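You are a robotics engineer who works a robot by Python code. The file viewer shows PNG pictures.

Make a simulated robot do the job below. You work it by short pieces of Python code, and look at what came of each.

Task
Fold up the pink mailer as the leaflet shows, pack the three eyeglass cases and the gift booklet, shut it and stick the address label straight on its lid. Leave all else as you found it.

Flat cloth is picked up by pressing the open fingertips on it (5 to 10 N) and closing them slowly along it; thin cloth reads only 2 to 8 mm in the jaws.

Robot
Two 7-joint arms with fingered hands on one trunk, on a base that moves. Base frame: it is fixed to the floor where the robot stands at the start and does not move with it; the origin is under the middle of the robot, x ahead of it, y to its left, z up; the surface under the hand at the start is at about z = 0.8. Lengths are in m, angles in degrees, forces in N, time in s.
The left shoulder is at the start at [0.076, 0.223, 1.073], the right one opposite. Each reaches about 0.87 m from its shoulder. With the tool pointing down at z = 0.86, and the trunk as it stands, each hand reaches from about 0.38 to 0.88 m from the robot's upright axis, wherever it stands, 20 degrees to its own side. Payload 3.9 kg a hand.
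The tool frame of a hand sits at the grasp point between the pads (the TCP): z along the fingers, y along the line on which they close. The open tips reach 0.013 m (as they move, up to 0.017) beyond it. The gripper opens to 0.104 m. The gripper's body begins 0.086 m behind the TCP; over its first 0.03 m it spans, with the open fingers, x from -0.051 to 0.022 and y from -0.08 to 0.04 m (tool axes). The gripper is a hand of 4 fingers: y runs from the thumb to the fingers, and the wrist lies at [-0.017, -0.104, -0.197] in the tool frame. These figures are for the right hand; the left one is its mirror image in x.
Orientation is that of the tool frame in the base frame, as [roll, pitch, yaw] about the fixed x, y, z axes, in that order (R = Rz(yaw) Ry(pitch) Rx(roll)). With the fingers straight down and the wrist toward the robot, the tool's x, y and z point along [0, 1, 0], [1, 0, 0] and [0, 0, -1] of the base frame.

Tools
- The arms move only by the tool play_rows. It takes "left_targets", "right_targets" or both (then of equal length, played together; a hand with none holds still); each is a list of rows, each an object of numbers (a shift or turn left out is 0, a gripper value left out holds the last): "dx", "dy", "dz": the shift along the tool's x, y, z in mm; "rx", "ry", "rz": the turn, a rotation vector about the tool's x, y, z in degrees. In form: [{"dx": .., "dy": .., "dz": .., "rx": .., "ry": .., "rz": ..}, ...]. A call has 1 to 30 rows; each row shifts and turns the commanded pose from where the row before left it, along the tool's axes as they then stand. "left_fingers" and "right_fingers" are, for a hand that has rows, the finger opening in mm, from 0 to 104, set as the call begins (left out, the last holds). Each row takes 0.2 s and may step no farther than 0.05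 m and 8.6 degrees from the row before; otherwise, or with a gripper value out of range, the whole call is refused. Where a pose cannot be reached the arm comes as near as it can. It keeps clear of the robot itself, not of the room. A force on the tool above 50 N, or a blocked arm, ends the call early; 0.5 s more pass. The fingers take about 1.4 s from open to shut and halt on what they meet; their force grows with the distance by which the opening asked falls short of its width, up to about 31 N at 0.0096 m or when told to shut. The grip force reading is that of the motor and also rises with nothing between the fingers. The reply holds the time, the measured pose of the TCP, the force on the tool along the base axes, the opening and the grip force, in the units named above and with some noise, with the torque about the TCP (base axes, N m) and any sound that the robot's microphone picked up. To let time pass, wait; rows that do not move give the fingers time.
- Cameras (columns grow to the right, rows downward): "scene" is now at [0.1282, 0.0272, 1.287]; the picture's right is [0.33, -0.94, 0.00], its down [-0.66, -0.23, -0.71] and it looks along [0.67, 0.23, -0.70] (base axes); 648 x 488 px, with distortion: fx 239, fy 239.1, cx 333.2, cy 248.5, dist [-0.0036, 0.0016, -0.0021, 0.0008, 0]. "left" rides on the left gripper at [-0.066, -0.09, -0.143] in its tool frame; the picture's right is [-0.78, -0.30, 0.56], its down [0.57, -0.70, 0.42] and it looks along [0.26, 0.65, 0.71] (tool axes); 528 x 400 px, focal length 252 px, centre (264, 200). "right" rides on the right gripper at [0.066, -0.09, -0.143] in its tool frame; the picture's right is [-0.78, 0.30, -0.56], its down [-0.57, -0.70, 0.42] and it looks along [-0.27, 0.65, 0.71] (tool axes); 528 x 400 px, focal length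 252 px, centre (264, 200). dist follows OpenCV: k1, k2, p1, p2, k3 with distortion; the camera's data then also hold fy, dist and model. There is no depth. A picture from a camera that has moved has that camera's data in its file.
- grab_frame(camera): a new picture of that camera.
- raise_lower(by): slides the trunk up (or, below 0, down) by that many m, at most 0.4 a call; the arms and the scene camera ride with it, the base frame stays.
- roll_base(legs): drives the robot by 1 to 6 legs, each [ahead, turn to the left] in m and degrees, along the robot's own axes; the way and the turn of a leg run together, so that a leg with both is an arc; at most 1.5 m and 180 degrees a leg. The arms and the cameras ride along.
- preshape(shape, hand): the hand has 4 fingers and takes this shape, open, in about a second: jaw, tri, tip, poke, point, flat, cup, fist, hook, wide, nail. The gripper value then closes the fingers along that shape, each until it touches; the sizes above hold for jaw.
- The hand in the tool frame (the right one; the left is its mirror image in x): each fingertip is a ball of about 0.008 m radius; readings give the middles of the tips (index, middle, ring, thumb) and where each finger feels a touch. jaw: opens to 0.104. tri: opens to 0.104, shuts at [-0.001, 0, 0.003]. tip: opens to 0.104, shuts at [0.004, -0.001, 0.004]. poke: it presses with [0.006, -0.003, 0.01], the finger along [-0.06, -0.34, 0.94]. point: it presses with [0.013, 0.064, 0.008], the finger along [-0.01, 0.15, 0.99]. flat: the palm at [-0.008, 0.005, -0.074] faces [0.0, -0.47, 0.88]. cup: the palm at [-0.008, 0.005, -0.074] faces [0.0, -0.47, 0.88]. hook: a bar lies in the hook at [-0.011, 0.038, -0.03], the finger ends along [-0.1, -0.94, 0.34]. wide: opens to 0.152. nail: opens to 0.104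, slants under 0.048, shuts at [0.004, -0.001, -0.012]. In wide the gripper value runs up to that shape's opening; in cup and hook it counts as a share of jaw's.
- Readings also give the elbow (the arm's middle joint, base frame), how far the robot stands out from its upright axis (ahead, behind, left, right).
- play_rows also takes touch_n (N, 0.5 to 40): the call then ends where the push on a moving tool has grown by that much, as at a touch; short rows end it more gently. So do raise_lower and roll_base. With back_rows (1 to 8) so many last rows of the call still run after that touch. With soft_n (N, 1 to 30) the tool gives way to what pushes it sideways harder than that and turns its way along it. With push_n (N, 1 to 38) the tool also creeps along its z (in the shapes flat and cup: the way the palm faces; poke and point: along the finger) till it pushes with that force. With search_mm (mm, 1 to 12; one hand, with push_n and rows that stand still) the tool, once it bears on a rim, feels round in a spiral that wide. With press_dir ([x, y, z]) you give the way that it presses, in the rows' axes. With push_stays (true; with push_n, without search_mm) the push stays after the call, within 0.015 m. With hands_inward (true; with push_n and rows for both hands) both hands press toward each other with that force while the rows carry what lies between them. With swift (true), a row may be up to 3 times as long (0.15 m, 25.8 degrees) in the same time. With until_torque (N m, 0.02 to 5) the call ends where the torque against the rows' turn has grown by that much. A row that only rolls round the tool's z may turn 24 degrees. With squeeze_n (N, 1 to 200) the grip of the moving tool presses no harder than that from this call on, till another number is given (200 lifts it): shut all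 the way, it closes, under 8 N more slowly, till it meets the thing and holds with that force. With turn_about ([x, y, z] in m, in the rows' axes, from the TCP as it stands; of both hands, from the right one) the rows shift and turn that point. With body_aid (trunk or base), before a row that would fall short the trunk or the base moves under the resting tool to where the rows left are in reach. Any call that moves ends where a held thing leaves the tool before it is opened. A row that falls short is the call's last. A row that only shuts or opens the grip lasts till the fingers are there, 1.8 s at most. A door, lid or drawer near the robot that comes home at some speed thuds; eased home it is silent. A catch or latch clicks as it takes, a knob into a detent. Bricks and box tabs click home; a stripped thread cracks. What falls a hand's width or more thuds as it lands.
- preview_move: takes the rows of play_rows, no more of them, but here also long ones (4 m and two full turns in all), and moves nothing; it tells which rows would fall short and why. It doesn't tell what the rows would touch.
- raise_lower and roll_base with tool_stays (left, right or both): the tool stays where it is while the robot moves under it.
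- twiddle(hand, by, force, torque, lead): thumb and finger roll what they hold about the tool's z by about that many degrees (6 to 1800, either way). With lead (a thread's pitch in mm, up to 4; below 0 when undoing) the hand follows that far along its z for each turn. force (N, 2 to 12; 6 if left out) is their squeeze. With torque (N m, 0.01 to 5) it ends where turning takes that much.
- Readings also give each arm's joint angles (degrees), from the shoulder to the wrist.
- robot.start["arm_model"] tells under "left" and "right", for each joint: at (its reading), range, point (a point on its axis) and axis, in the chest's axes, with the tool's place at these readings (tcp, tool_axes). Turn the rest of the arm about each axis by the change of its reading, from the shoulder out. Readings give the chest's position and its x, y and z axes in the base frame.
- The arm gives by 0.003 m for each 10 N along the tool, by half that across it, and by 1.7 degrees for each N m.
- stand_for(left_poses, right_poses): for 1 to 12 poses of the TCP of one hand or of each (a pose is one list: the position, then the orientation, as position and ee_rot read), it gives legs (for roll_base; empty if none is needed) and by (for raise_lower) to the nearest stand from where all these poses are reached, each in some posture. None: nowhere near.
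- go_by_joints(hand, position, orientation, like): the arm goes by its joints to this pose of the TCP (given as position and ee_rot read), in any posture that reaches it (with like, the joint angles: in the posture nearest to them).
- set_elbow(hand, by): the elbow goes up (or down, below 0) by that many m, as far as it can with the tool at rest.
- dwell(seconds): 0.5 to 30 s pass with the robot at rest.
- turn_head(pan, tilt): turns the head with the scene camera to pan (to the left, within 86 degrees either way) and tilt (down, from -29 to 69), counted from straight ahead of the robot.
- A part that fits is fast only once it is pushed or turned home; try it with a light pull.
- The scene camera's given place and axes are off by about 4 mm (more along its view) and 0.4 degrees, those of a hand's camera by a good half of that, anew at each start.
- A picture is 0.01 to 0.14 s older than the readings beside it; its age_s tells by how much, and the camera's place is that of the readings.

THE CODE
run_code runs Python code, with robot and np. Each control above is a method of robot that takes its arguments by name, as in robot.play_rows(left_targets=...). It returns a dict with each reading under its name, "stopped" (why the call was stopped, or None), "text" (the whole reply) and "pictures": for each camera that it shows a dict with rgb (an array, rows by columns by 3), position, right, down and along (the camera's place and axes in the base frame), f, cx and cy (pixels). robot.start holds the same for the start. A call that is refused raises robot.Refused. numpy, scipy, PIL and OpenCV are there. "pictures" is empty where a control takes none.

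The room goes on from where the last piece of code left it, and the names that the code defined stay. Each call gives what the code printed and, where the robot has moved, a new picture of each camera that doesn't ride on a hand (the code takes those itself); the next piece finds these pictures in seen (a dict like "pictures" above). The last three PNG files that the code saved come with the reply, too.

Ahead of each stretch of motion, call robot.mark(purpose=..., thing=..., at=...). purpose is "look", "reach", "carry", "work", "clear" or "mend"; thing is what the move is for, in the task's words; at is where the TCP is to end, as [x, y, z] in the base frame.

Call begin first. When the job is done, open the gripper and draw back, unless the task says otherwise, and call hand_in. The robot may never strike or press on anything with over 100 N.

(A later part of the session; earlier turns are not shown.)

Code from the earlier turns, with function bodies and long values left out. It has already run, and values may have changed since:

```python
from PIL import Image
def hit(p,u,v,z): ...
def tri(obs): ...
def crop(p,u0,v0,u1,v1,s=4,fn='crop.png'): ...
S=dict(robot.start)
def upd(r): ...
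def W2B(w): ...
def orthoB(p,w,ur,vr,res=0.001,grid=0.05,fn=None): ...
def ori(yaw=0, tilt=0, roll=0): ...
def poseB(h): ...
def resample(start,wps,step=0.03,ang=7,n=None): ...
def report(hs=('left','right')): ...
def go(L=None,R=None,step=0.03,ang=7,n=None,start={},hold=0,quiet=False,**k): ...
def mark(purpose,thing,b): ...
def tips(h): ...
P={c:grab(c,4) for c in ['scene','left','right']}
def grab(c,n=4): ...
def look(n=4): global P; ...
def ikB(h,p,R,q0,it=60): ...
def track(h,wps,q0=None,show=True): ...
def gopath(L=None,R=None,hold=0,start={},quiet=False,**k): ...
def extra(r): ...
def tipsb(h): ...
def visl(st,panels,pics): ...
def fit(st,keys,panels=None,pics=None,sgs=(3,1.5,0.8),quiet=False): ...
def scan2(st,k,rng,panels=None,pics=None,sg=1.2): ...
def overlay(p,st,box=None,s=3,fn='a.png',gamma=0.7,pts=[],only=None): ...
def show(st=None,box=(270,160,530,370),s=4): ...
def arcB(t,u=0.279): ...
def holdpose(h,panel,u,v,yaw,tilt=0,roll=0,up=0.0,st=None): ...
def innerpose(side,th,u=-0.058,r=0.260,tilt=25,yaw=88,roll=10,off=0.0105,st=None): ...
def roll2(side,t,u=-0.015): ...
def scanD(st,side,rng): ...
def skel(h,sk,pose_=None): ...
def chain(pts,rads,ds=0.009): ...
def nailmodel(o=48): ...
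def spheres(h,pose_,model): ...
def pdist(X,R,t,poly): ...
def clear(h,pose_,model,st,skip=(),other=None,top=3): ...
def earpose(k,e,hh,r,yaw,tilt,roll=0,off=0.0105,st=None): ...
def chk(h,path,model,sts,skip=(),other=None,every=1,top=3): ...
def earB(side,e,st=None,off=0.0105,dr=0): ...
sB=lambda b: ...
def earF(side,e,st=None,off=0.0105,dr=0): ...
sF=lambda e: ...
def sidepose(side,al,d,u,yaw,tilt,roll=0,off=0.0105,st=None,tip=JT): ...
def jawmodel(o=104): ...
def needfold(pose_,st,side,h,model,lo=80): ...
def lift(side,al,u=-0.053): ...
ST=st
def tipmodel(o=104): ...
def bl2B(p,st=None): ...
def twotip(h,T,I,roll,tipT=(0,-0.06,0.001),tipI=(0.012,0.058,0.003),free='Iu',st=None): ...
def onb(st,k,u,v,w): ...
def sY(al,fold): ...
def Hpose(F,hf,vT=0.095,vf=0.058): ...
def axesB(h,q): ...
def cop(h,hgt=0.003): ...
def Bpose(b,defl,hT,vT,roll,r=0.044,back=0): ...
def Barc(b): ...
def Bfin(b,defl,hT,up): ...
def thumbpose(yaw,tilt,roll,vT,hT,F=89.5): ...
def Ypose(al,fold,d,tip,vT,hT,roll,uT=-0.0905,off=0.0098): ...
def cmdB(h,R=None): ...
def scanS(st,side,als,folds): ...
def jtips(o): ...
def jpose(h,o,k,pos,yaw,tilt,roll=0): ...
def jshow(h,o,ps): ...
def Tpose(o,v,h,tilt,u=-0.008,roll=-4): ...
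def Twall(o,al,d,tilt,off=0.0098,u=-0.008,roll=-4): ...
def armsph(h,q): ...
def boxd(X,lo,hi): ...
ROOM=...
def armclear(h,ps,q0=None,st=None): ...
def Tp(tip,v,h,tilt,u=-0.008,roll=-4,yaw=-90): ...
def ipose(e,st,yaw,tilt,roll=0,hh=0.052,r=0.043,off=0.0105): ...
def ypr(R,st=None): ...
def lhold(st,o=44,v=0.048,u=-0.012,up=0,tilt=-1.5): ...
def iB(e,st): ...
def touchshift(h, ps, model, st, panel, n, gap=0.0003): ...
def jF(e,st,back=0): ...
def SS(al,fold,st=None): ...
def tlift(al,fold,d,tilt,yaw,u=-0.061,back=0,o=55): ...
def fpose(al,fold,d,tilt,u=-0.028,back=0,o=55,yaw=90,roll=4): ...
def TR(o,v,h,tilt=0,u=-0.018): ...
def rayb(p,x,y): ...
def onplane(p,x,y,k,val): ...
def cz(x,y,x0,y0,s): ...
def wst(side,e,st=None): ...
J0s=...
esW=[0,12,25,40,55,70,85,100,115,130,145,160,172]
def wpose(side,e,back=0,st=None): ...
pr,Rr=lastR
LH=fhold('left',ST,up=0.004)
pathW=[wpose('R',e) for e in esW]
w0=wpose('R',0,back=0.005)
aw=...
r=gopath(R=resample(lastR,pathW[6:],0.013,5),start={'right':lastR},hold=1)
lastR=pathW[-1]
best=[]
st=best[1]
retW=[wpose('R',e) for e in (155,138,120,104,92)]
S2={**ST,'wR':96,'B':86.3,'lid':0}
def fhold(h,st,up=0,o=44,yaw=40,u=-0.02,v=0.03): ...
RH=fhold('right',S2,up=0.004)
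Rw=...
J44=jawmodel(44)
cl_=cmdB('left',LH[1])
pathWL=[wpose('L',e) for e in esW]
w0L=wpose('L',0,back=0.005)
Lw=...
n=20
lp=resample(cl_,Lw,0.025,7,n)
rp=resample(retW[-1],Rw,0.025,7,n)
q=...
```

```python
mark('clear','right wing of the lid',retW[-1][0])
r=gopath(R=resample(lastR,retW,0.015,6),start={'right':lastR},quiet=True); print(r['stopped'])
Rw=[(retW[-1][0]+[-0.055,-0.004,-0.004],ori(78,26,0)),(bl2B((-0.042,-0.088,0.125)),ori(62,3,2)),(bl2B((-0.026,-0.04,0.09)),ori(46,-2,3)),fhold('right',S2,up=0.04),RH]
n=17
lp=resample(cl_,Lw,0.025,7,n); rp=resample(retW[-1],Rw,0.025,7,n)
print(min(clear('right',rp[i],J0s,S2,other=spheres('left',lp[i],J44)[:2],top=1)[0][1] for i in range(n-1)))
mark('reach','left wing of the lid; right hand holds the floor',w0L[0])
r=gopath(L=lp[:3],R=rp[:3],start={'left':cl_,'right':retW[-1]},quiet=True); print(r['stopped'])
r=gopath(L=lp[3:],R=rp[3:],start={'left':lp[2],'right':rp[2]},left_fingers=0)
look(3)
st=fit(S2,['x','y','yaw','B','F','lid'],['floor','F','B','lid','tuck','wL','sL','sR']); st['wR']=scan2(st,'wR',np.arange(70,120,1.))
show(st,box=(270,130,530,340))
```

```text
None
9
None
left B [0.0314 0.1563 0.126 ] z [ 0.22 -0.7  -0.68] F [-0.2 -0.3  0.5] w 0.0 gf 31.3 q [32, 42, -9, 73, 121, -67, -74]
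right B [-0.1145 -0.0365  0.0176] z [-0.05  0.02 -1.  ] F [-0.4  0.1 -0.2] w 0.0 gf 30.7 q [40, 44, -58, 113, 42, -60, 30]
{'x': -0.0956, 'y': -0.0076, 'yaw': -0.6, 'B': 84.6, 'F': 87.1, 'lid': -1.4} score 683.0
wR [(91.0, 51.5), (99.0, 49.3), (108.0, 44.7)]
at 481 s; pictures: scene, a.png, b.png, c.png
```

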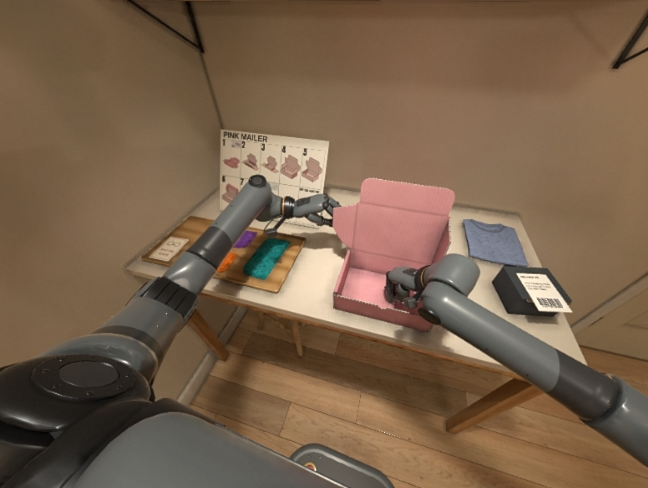

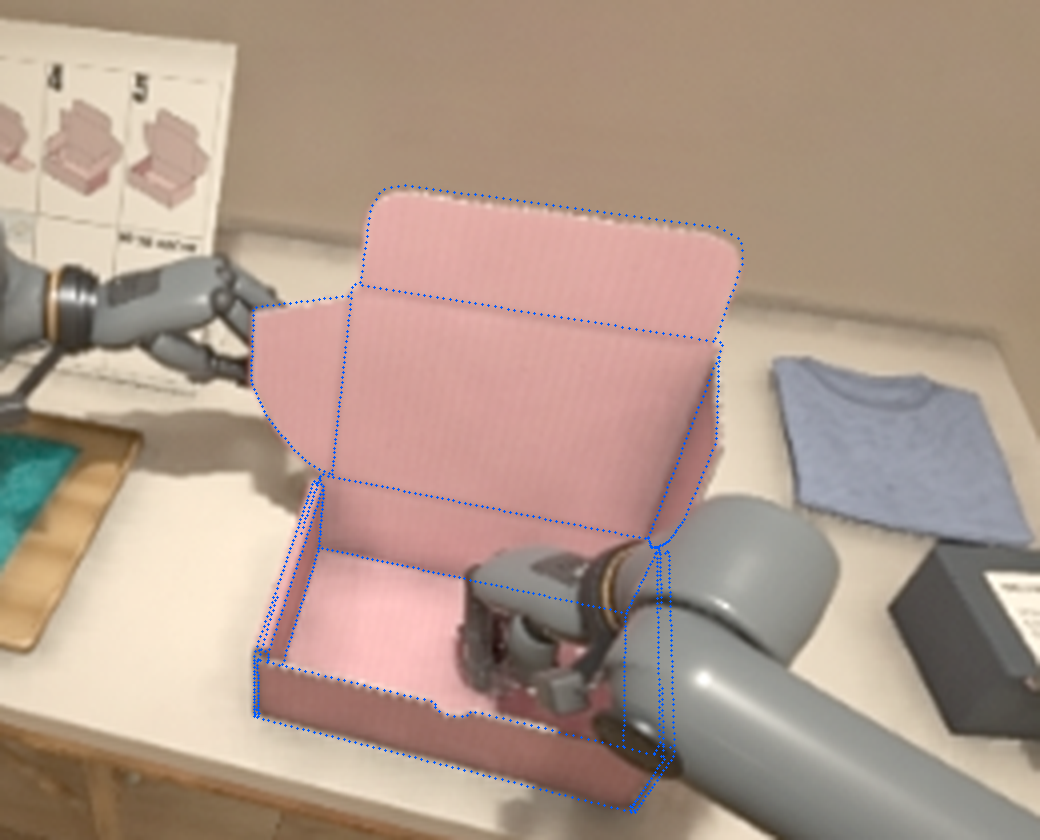

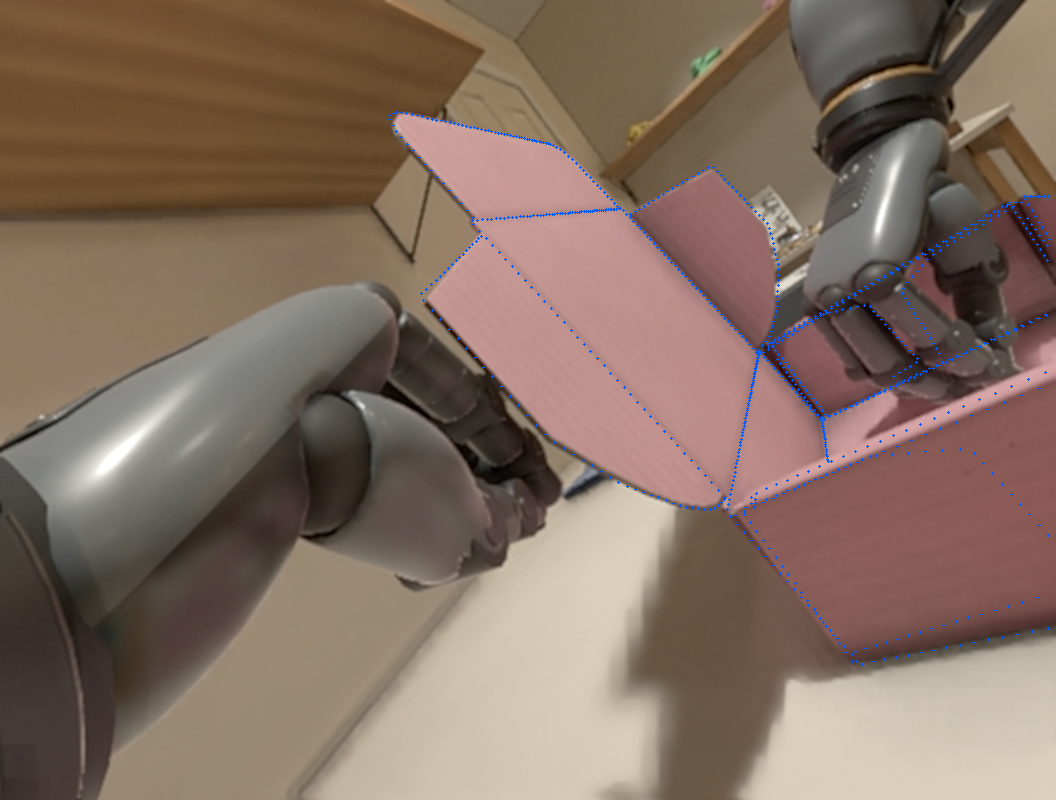

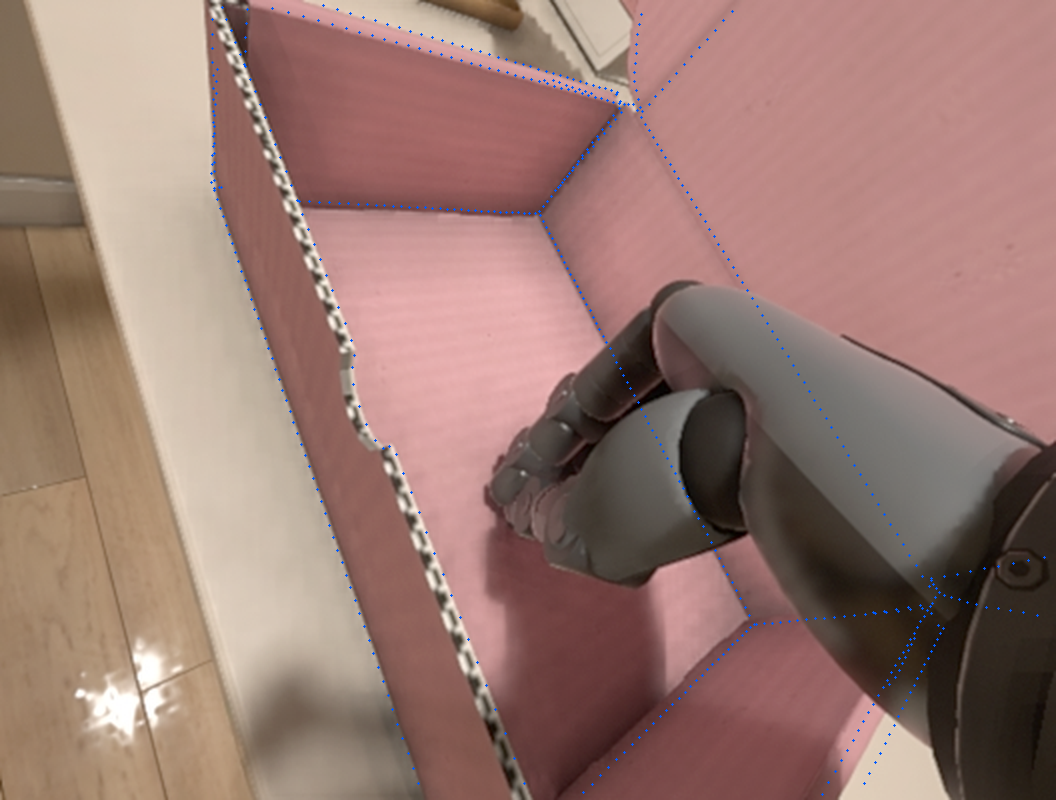

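```python
ST.update({k:st[k] for k in ('x','y','yaw','F')}); ST['wR']=90; ST['B']=86
mark('work','mailer floor: hold it down',fhold('right',ST)[0])
r=upd(robot.play_rows(right_targets=[dict(dz=3.0)]+[{}]*4,push_n=20,push_stays=True)); extra(r); report(['right'])
esW2=[0,12,25,40,55,70,85,100,115,130,145,160,170,179]
pathWL=[wpose('L',e) for e in esW2]
mark('work','left wing of the lid: fold it in',pathWL[-1][0])
r=gopath(L=resample(lp[-1],pathWL[1:],0.013,5),start={'left':lp[-1]},hold=1); last=pathWL[-1]; print(tipsb('left'))
look(2)
st=fit(wst('L',175),['x','y','yaw','B','lid'],['floor','F','B','lid','tuck','wR','sL']); st['wL']=scan2(st,'wL',np.arange(120,184,2.))
show(st,box=(270,130,530,340))
```

```text
> left_mean force: [0.04, 0.34, -0.2]
  > right_mean force: [0.65, -2.36, 17.47]
  > right_still pressing with: 20
right B [-0.1134 -0.0359  0.0139] z [-0.04  0.03 -1.  ] F [ 1.  -3.2 19.8] w 0.0 gf 31.0 q [40, 44, -59, 113, 41, -58, 30]
  > left_touch: [-, -, [0.0349, 0.0071, 0.0037], -]
  > right_still pressing with: 20
left B [-0.0422  0.0534  0.1403] z [ 0.21 -0.69 -0.69] F [-1.8  0.6  0.8] w 0.0 gf 31.1 q [22, 45, -17, 102, 115, -47, -60]
[[0.0474 0.0545 0.1402]
 [0.0649 0.0595 0.1419]
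 [0.0821 0.0699 0.1428]
 [0.0544 0.0618 0.1382]]
{'x': -0.0974, 'y': -0.0077, 'yaw': 0.0, 'B': 84.4, 'lid': -5.3} score 586.3
wL [(174.0, 28.9), (154.0, 24.2)]
at 486 s; pictures: scene, a.png, b.png, c.png
```

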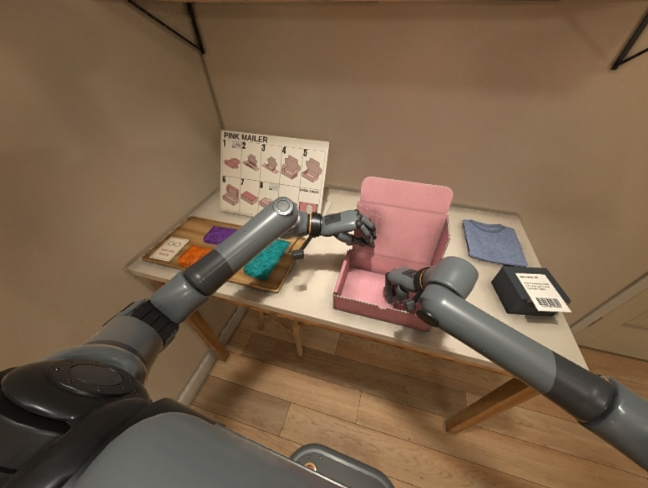

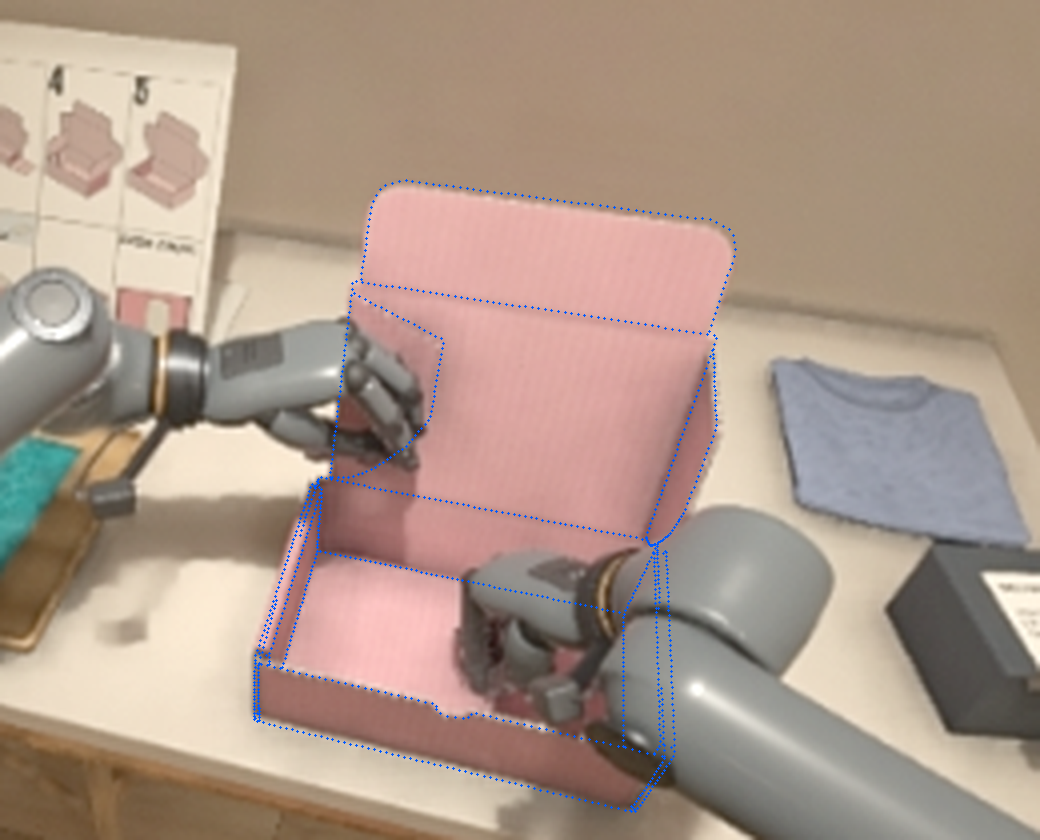

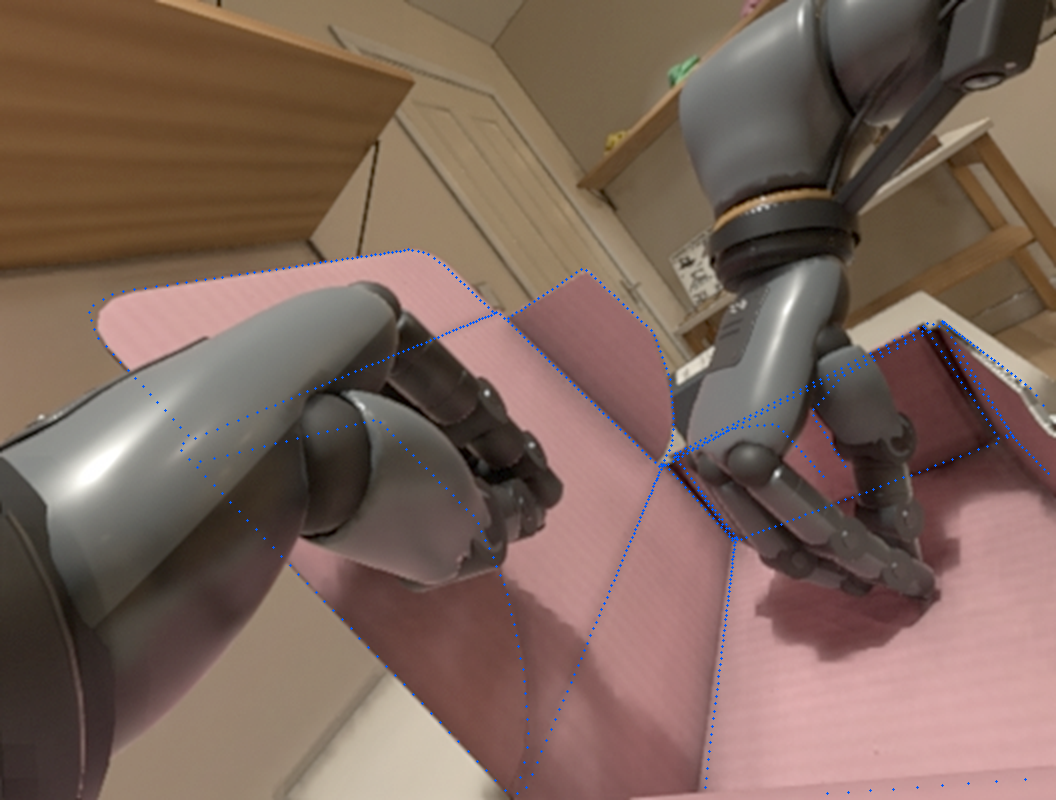

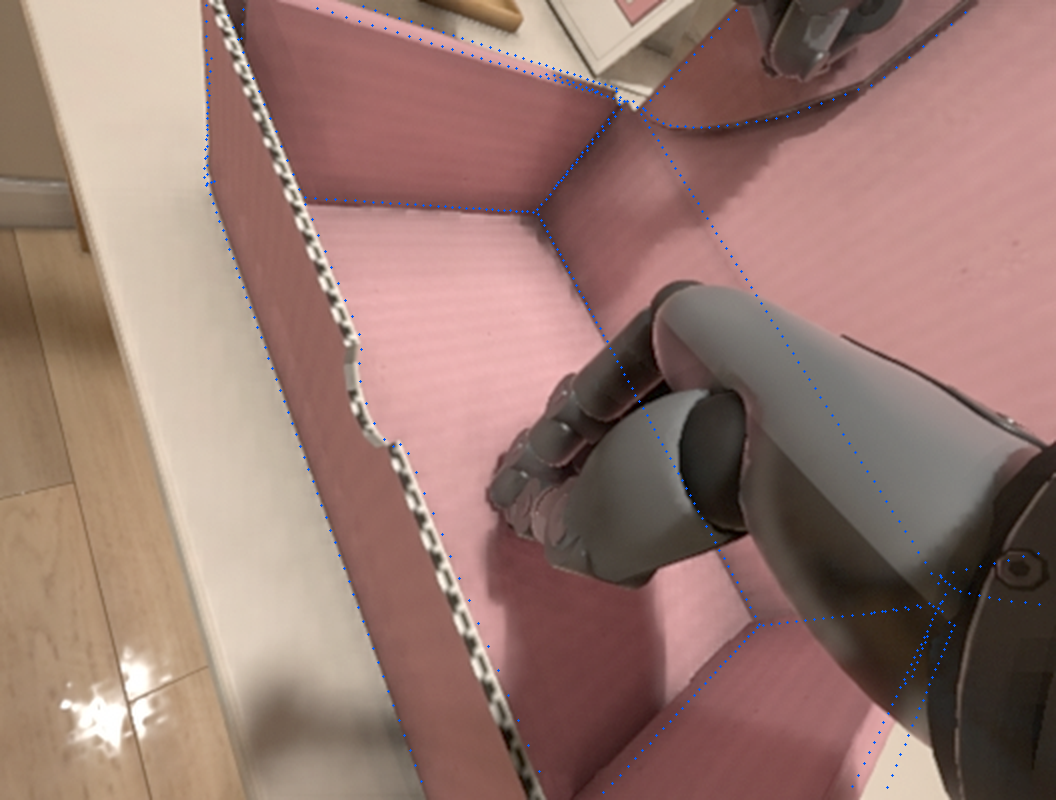

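```python
ST.update({k:st[k] for k in ('x','y','yaw')}); ST['yaw']=-0.3
retL=[wpose('L',e) for e in (160,142,124,108,94)]+[wpose('L',92,back=0.010)]
S3={**ST,'wL':92,'wR':89,'B':85,'lid':-1}
hov=(np.array([-0.05,0.371,0.115]),ori(-92,0,-3))
Lw=[(retL[-1][0]+[-0.02,0.045,0.004],ori(-88,40,0)),(np.array([-0.07,0.28,0.14]),ori(-90,18,-2)),hov]
cr=cmdB('right',RH[1])
park=(np.array([-0.15,-0.20,0.15]),ori(72,14,2))
Rw=[(poseB('right')[0]+[-0.004,0,0.07],RH[1]),(bl2B((-0.04,-0.075,0.125)),ori(50,0,3)),park]
n=12
lp=resample(retL[-1],Lw,0.025,7,n); rp=resample(cr,Rw,0.025,7,n)
print([clear('left',lp[i],jawmodel(min(104,15*i+15)),S3,top=1)[0] for i in range(0,n,2)]); print([clear('right',rp[i],J0s,S3,top=1)[0] for i in range(n)])
track('left',Lw); track('right',Rw)
mark('clear','left wing of the lid',retL[-1][0])
r=gopath(L=resample(last,retL,0.015,6)+lp[:1],start={'left':last},quiet=True); print(r['stopped'])
mark('reach','teal eyeglass case',hov[0])
r=gopath(L=lp[1:],R=resample(cr,Rw,0.025,7,n-1),start={'left':lp[0],'right':cr},left_fingers=102); last=hov; lastR=park
look(4)
Image.fromarray(P['left']['rgb']).resize((1056,800),Image.LANCZOS).save('b.png'); crop(P['scene'],130,170,330,310,5,'a.png'); overlay(P['right'],S3,None,2,'c.png')
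```

```text
[('mtip-wL', 23), ('mtip-wL', 50), ('mtip-wL', 76), ('mtip-wL', 102), ('ttip-table', 109), ('ttip-table', 106)]
[('mtip-floor', 9), ('mtip-floor', 31), ('palm-wR', 41), ('palm-wR', 40), ('palm-wR', 34), ('palm-wR', 31), ('palm-wR', 25), ('ring-wR', 20), ('ring-wR', 22), ('ring-wR', 35), ('ring-wR', 52), ('ring-wR', 71)]
[-0.085  0.173  0.147] [20, 43, 2, 93, 117, -84, -65] marg 31 err 0.0 0.0 elbow [-0.42  0.4   0.17] wrist [-0.08  0.38  0.23]
[-0.07  0.28  0.14] [31, 61, -11, 83, 117, -91, -68] marg 24 err 0.0 0.0 elbow [-0.4   0.45  0.26] wrist [-0.05  0.44  0.29]
[-0.05   0.371  0.115] [46, 68, -33, 70, 113, -93, -79] marg 21 err 0.0 0.0 elbow [-0.37  0.45  0.32] wrist [-0.02  0.47  0.31]
[-0.118 -0.036  0.084] [47, 48, -57, 118, 50, -64, 33] marg 25 err 0.0 0.0 elbow [-0.38 -0.4   0.24] wrist [-0.18 -0.12  0.28]
[-0.138 -0.082  0.125] [47, 61, -50, 125, 68, -60, 17] marg 18 err 0.0 0.0 elbow [-0.41 -0.45  0.28] wrist [-0.18 -0.18  0.32]
[-0.15 -0.2   0.15] [24, 70, -19, 118, 109, -62, -39] marg 26 err 0.0 0.0 elbow [-0.5  -0.49  0.28] wrist [-0.17 -0.35  0.31]
None
left B [-0.0504  0.3729  0.115 ] z [-0.06 -0.01 -1.  ] F [-0.  -0.1  0.4] w 0.0967 gf 0.1 q [41, 64, -22, 70, 106, -98, -77]
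right B [-0.1498 -0.2026  0.1492] z [ 0.04  0.24 -0.97] F [-0.  -0.1 -0.4] w 0.0 gf 30.7 q [25, 72, -20, 118, 112, -60, -40]
at 491 s; pictures: scene, b.png, a.png, c.png
```

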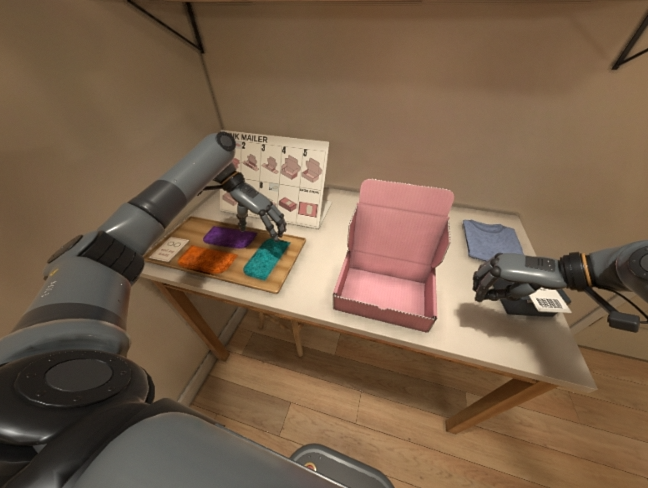

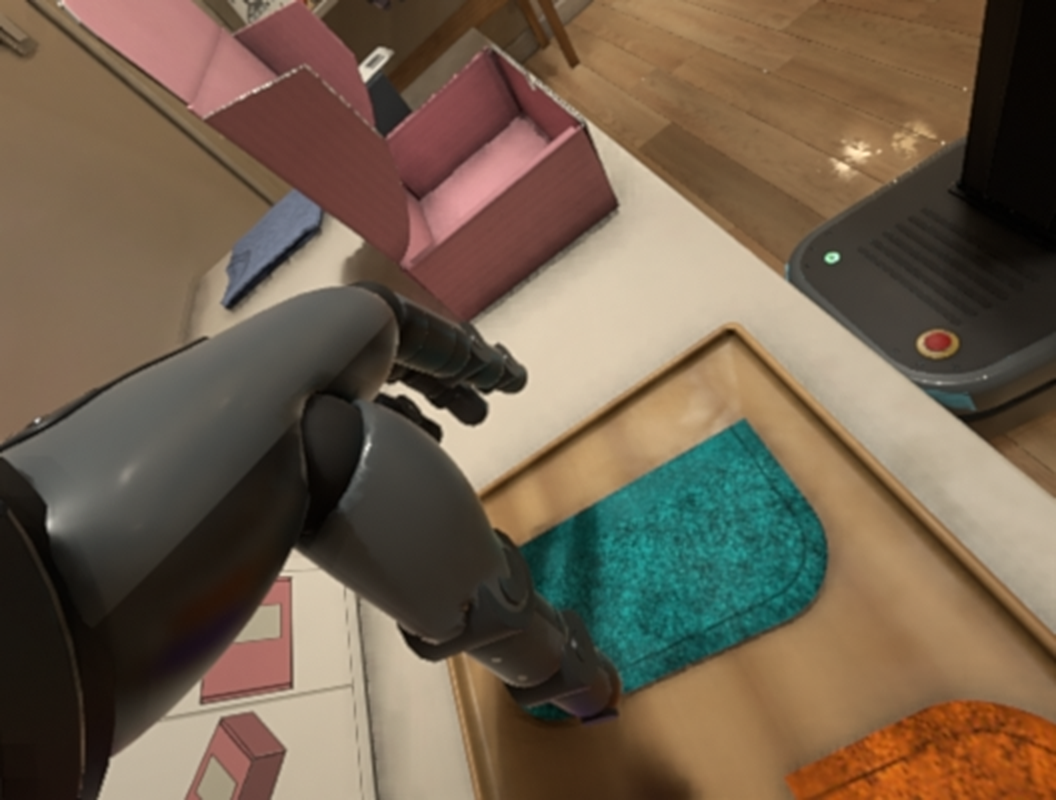

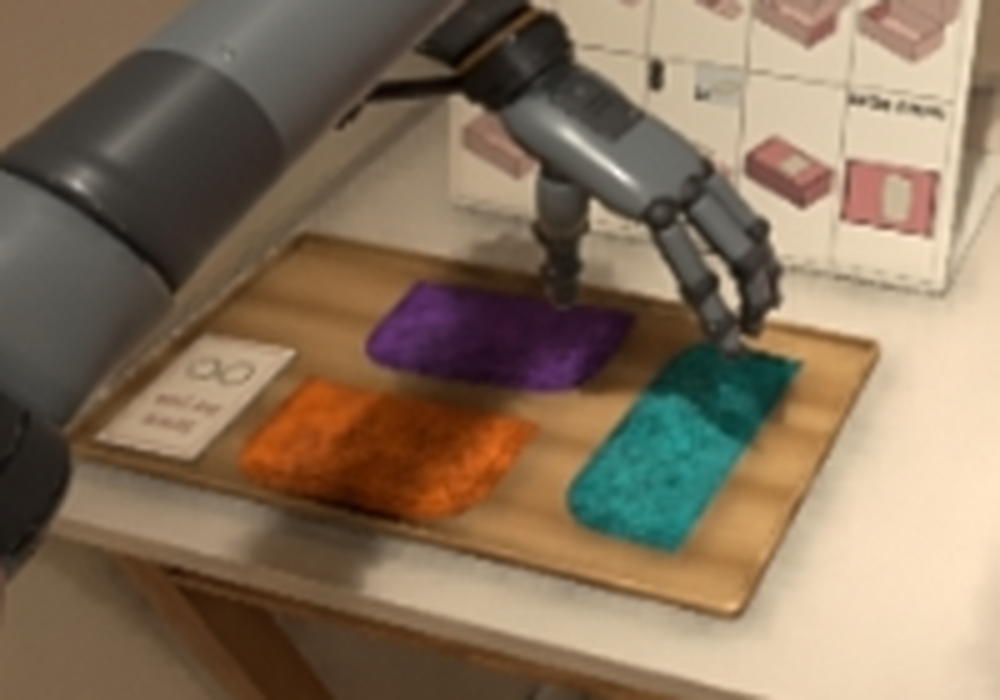

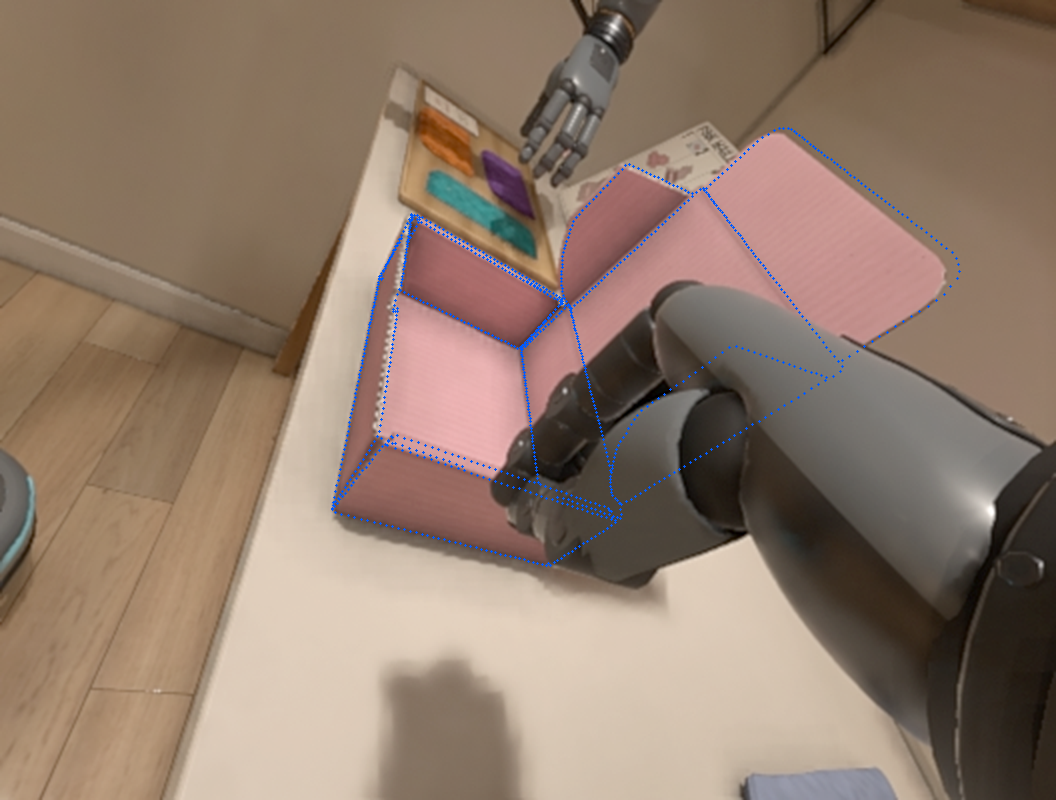

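```python
PL1=P['left']; PS1=P['scene']=grab('scene',8)
crop(P['left'],290,140,450,370,5,'a.png'); crop(P['scene'],220,225,310,300,12,'b.png')
a=orthoB(P['left'],0.012,(-0.2,0.1),(0.26,0.56),res=0.0006); b=orthoB(P['scene'],0.012,(-0.2,0.1),(0.26,0.56),res=0.0006)
Image.fromarray(np.hstack([a,b])).save('c.png')
```

```text
at 491 s; pictures: a.png, b.png, c.png
```

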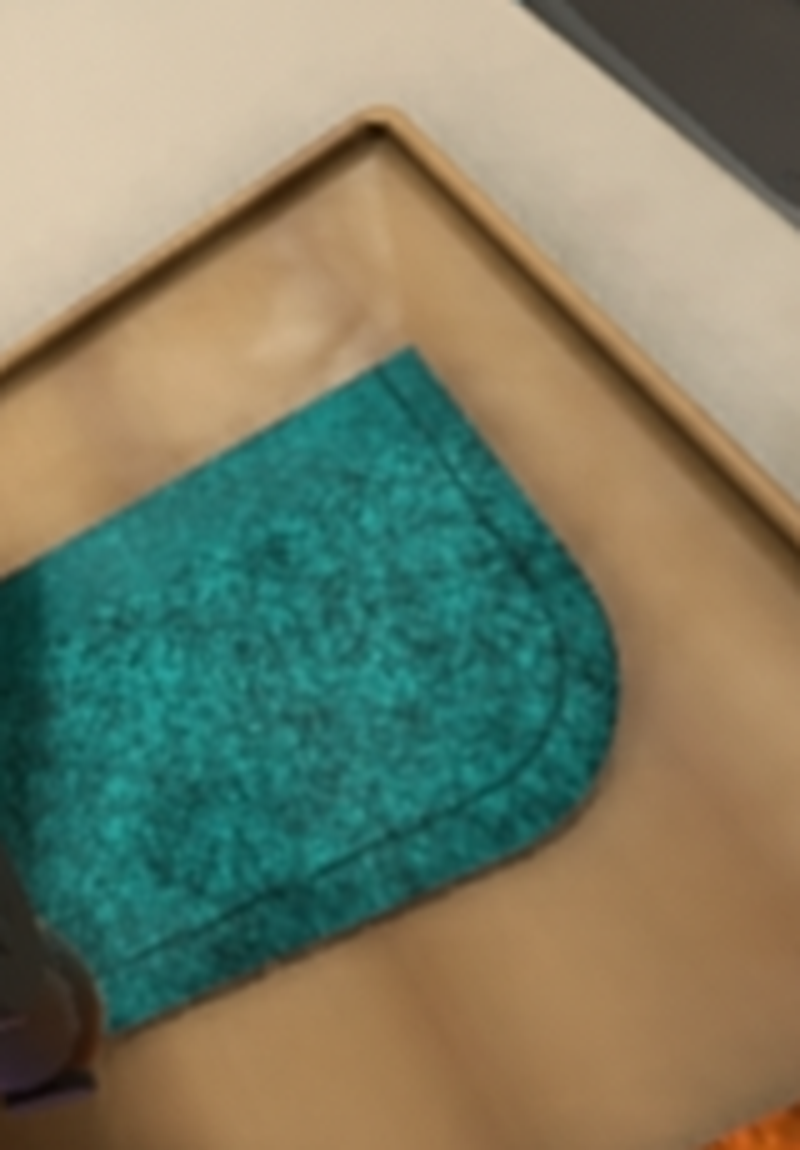

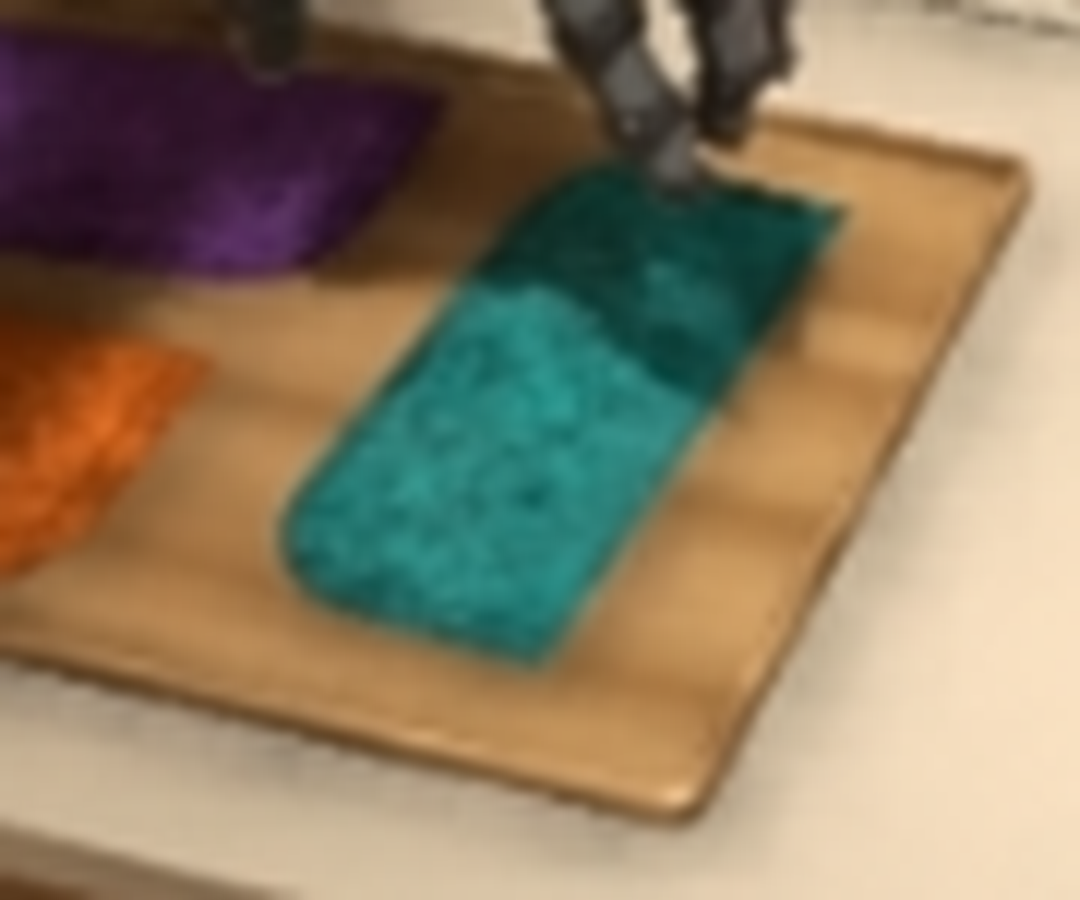

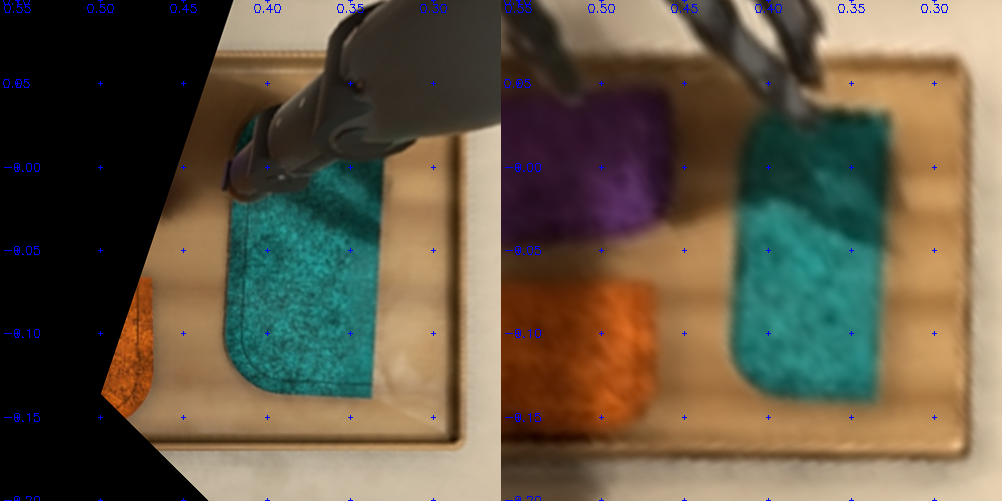

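```python
def T2(*obs):
    X,res=tri(obs); print(np.round(W2B(X),4),res); return W2B(X)
T2((PL1,*cz(413,346,290,140,5)),(PS1,*cz(542,668,220,225,12)))
T2((PL1,*cz(378,112,290,140,5)),(PS1,*cz(685,808,220,225,12)))
T2((PL1,392.5,388.5),(PS1,*cz(215,358,220,225,12)))
for hgt in (0.005,0.01,0.015):
    print(hgt,[np.round(W2B(hit(PL1,*cz(x,y,290,140,5),0.8+hgt))[:2],4).tolist() for x,y in ((413,346),(0,578),(110,1035),(520,850),(540,500),(378,112),(378,140))])
crop(P['right'],195,35,285,150,9,'a.png')
cp=PL1['position']; print(W2B(np.array(cp)),W2B(np.array(PS1['position'])),W2B(np.array(P['right']['position'])))
```

```text
[-0.1393  0.3364  0.0094] [[0.1, 0.0], [0.0, -0.0]]
[-0.1677  0.2837  0.0106] [[1.2, 0.0], [0.4, -0.3]]
[-0.0669  0.47    0.0106] [[1.0, 0.4], [0.2, -0.1]]
0.005 [[-0.1398, 0.3342], [-0.036, 0.3279], [-0.0178, 0.4195], [-0.0994, 0.4241], [-0.1393, 0.3751], [-0.168, 0.2788], [-0.1637, 0.2854]]
0.01 [[-0.1392, 0.3367], [-0.0374, 0.3306], [-0.0196, 0.4204], [-0.0996, 0.4249], [-0.1387, 0.3769], [-0.1669, 0.2824], [-0.1626, 0.2889]]
0.015 [[-0.1385, 0.3393], [-0.0388, 0.3333], [-0.0214, 0.4213], [-0.0998, 0.4257], [-0.1381, 0.3786], [-0.1657, 0.286], [-0.1615, 0.2924]]
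[-0.10829015  0.4649391   0.26184028] [-0.50819128  0.02674607  0.57153525] [-0.24756804 -0.2972699   0.26724353]
at 491 s; pictures: a.png
```

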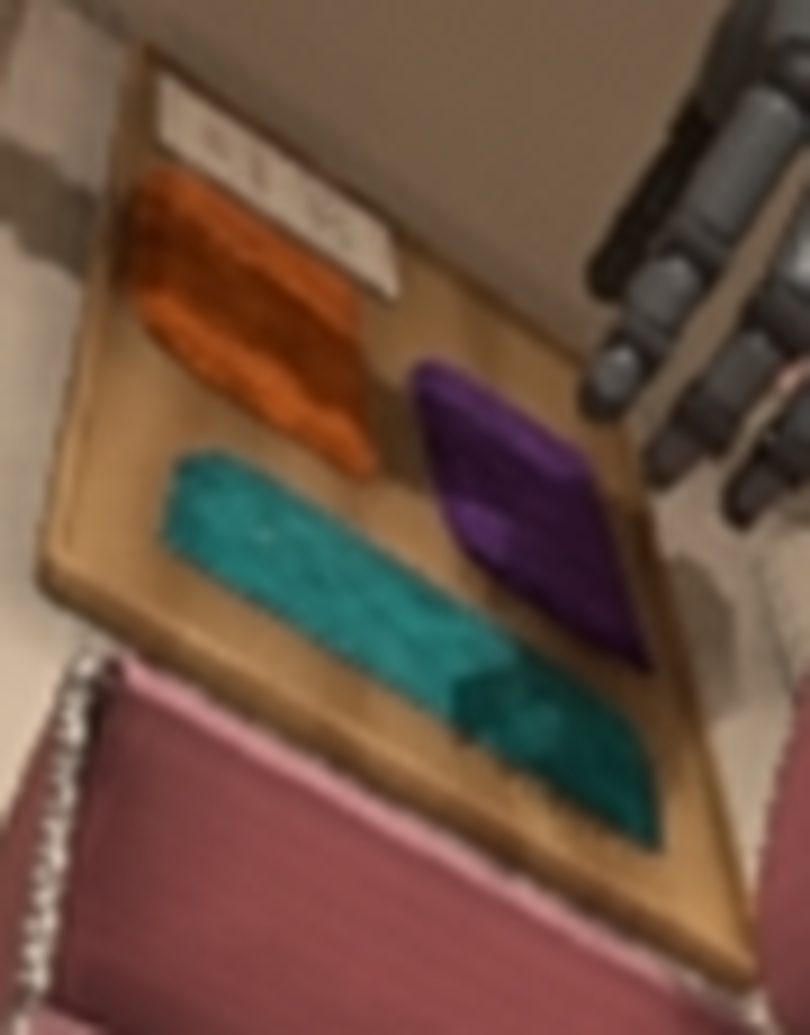

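```python
print(S['left_fingertips'])
G1=(np.array([-0.052,0.3765,0.0155]),ori(-93.3,1.0,-2.5))
mark('reach','teal eyeglass case',G1[0])
r=go(L=[(G1[0]+[0,0,0.05],G1[1]),(G1[0]+[0,0,0.010],G1[1])],start={'left':last},left_fingers=104,step=0.03); last=(G1[0]+[0,0,0.010],G1[1])
print(np.round(tips('left'),4))
look(2); crop(P['left'],150,120,450,400,3,'a.png'); crop(P['scene'],220,215,310,290,12,'b.png')
```

```text
[[-0.012, 0.0578, 0.0023], [0.0108, 0.0584, 0.0044], [0.0349, 0.0592, 0.0002], [-0.0005, -0.0594, 0.0011]]
left B [-0.0513  0.3775  0.0255] z [-0.05 -0.01 -1.  ] F [-0.1  0.3  0.4] w 0.1013 gf 0.0 q [38, 57, -24, 63, 101, -94, -87]
[[-0.0666  0.3205  0.0247]
 [-0.0442  0.3168  0.022 ]
 [-0.0204  0.3152  0.0248]
 [-0.0485  0.4368  0.0235]]
at 492 s; pictures: scene, a.png, b.png
```

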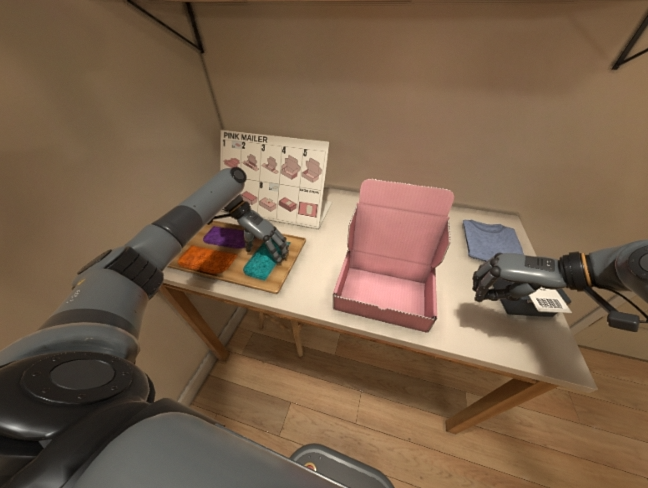

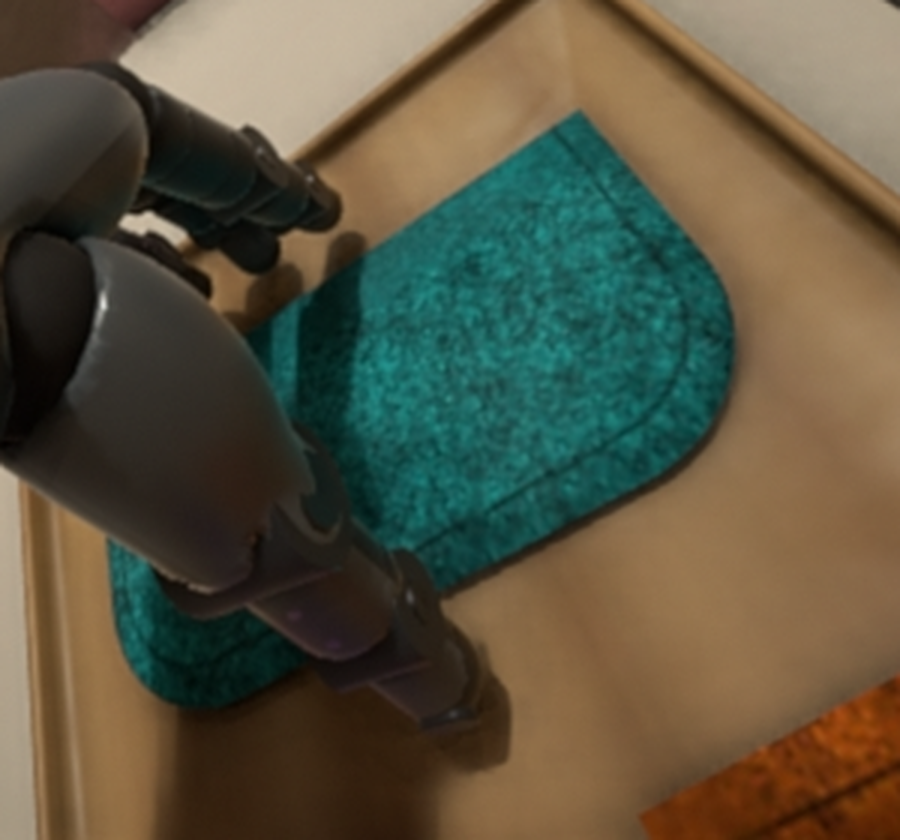

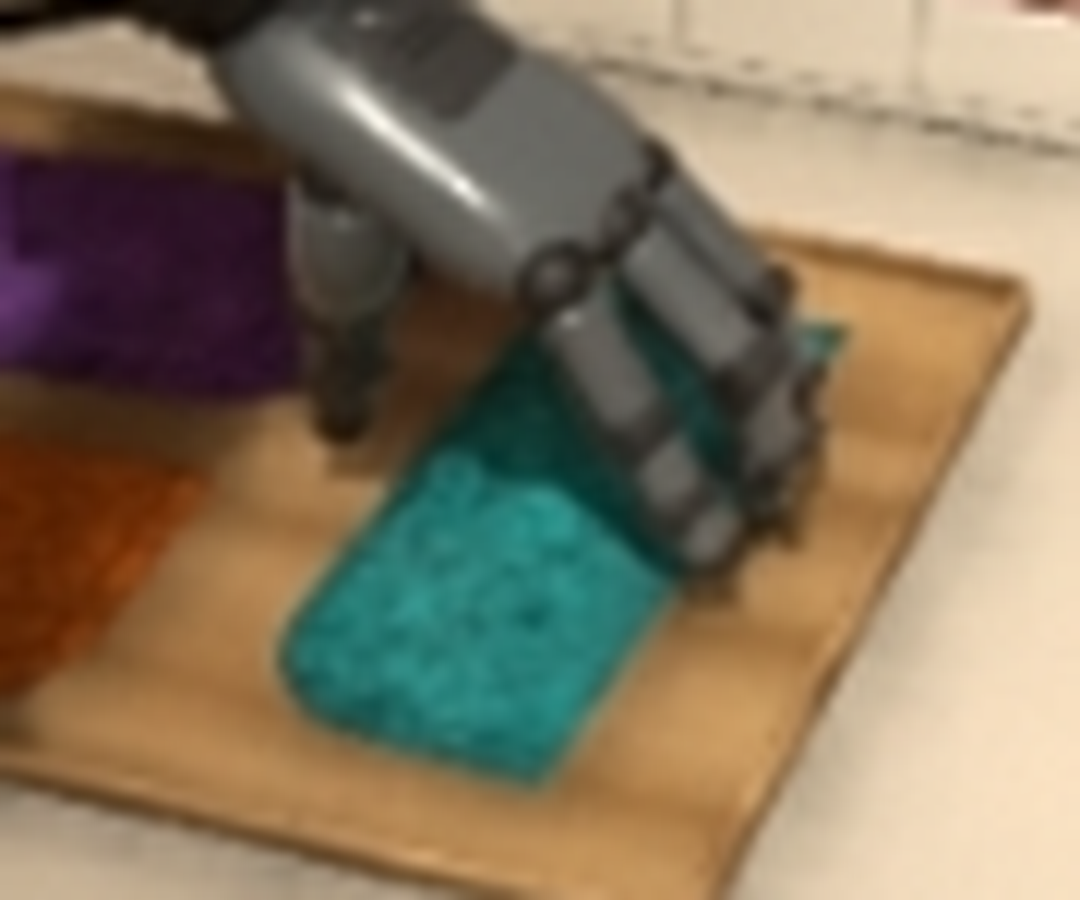

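```python
r=upd(robot.play_rows(left_targets=[dict(dz=4.0)]*2+[dict(dz=1.5)]*5,touch_n=3)); extra(r); print(r['stopped']); report(['left']); print(np.round(tips('left'),4))
r=upd(robot.play_rows(left_targets=[{}]*6,left_fingers=60,squeeze_n=14)); extra(r); report(['left']); print(np.round(tips('left'),4))
look(2); crop(P['left'],150,120,450,400,3,'a.png')
```

```text
> left_touch: [-, [0.016, 0.0623, 0.0116], -, -]
  > stopped in row 6 (left hand): the force on the tool changed by as much as was asked; the commanded pose now lies on the row's line, as far along as the tool got
stopped in row 6 (left hand): the force on the tool changed by as much as was asked; the commanded pose now lies on the row's line, as far along as the tool got
left B [-0.0521  0.3771  0.0167] z [-0.05 -0.01 -1.  ] F [ 0.6 -1.   1.1] w 0.1026 gf 0.1 q [37, 57, -24, 62, 100, -93, -88]
[[-0.0675  0.32    0.016 ]
 [-0.0448  0.3177  0.0135]
 [-0.0212  0.3148  0.0161]
 [-0.0493  0.4364  0.0146]]
  > left_mean force: [0.08, 0.32, 1.59]
  > left_touch: [[-0.0113, 0.0449, 0.0051], [0.0121, 0.0467, 0.0055], [0.0336, 0.0446, 0.0018], [-0.0001, -0.046, 0.0025]]
  > right_mean force: [-0.03, 0.06, 0.08]
left B [-0.0521  0.3773  0.0172] z [-0.05 -0.01 -1.  ] F [-0.7  0.4  1.9] w 0.0874 gf 14.2 q [37, 57, -24, 62, 100, -93, -88]
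[[-0.0663  0.3274  0.0138]
 [-0.0439  0.3262  0.0136]
 [-0.021   0.3253  0.0165]
 [-0.0484  0.4291  0.0134]]
at 495 s; pictures: scene, a.png
```

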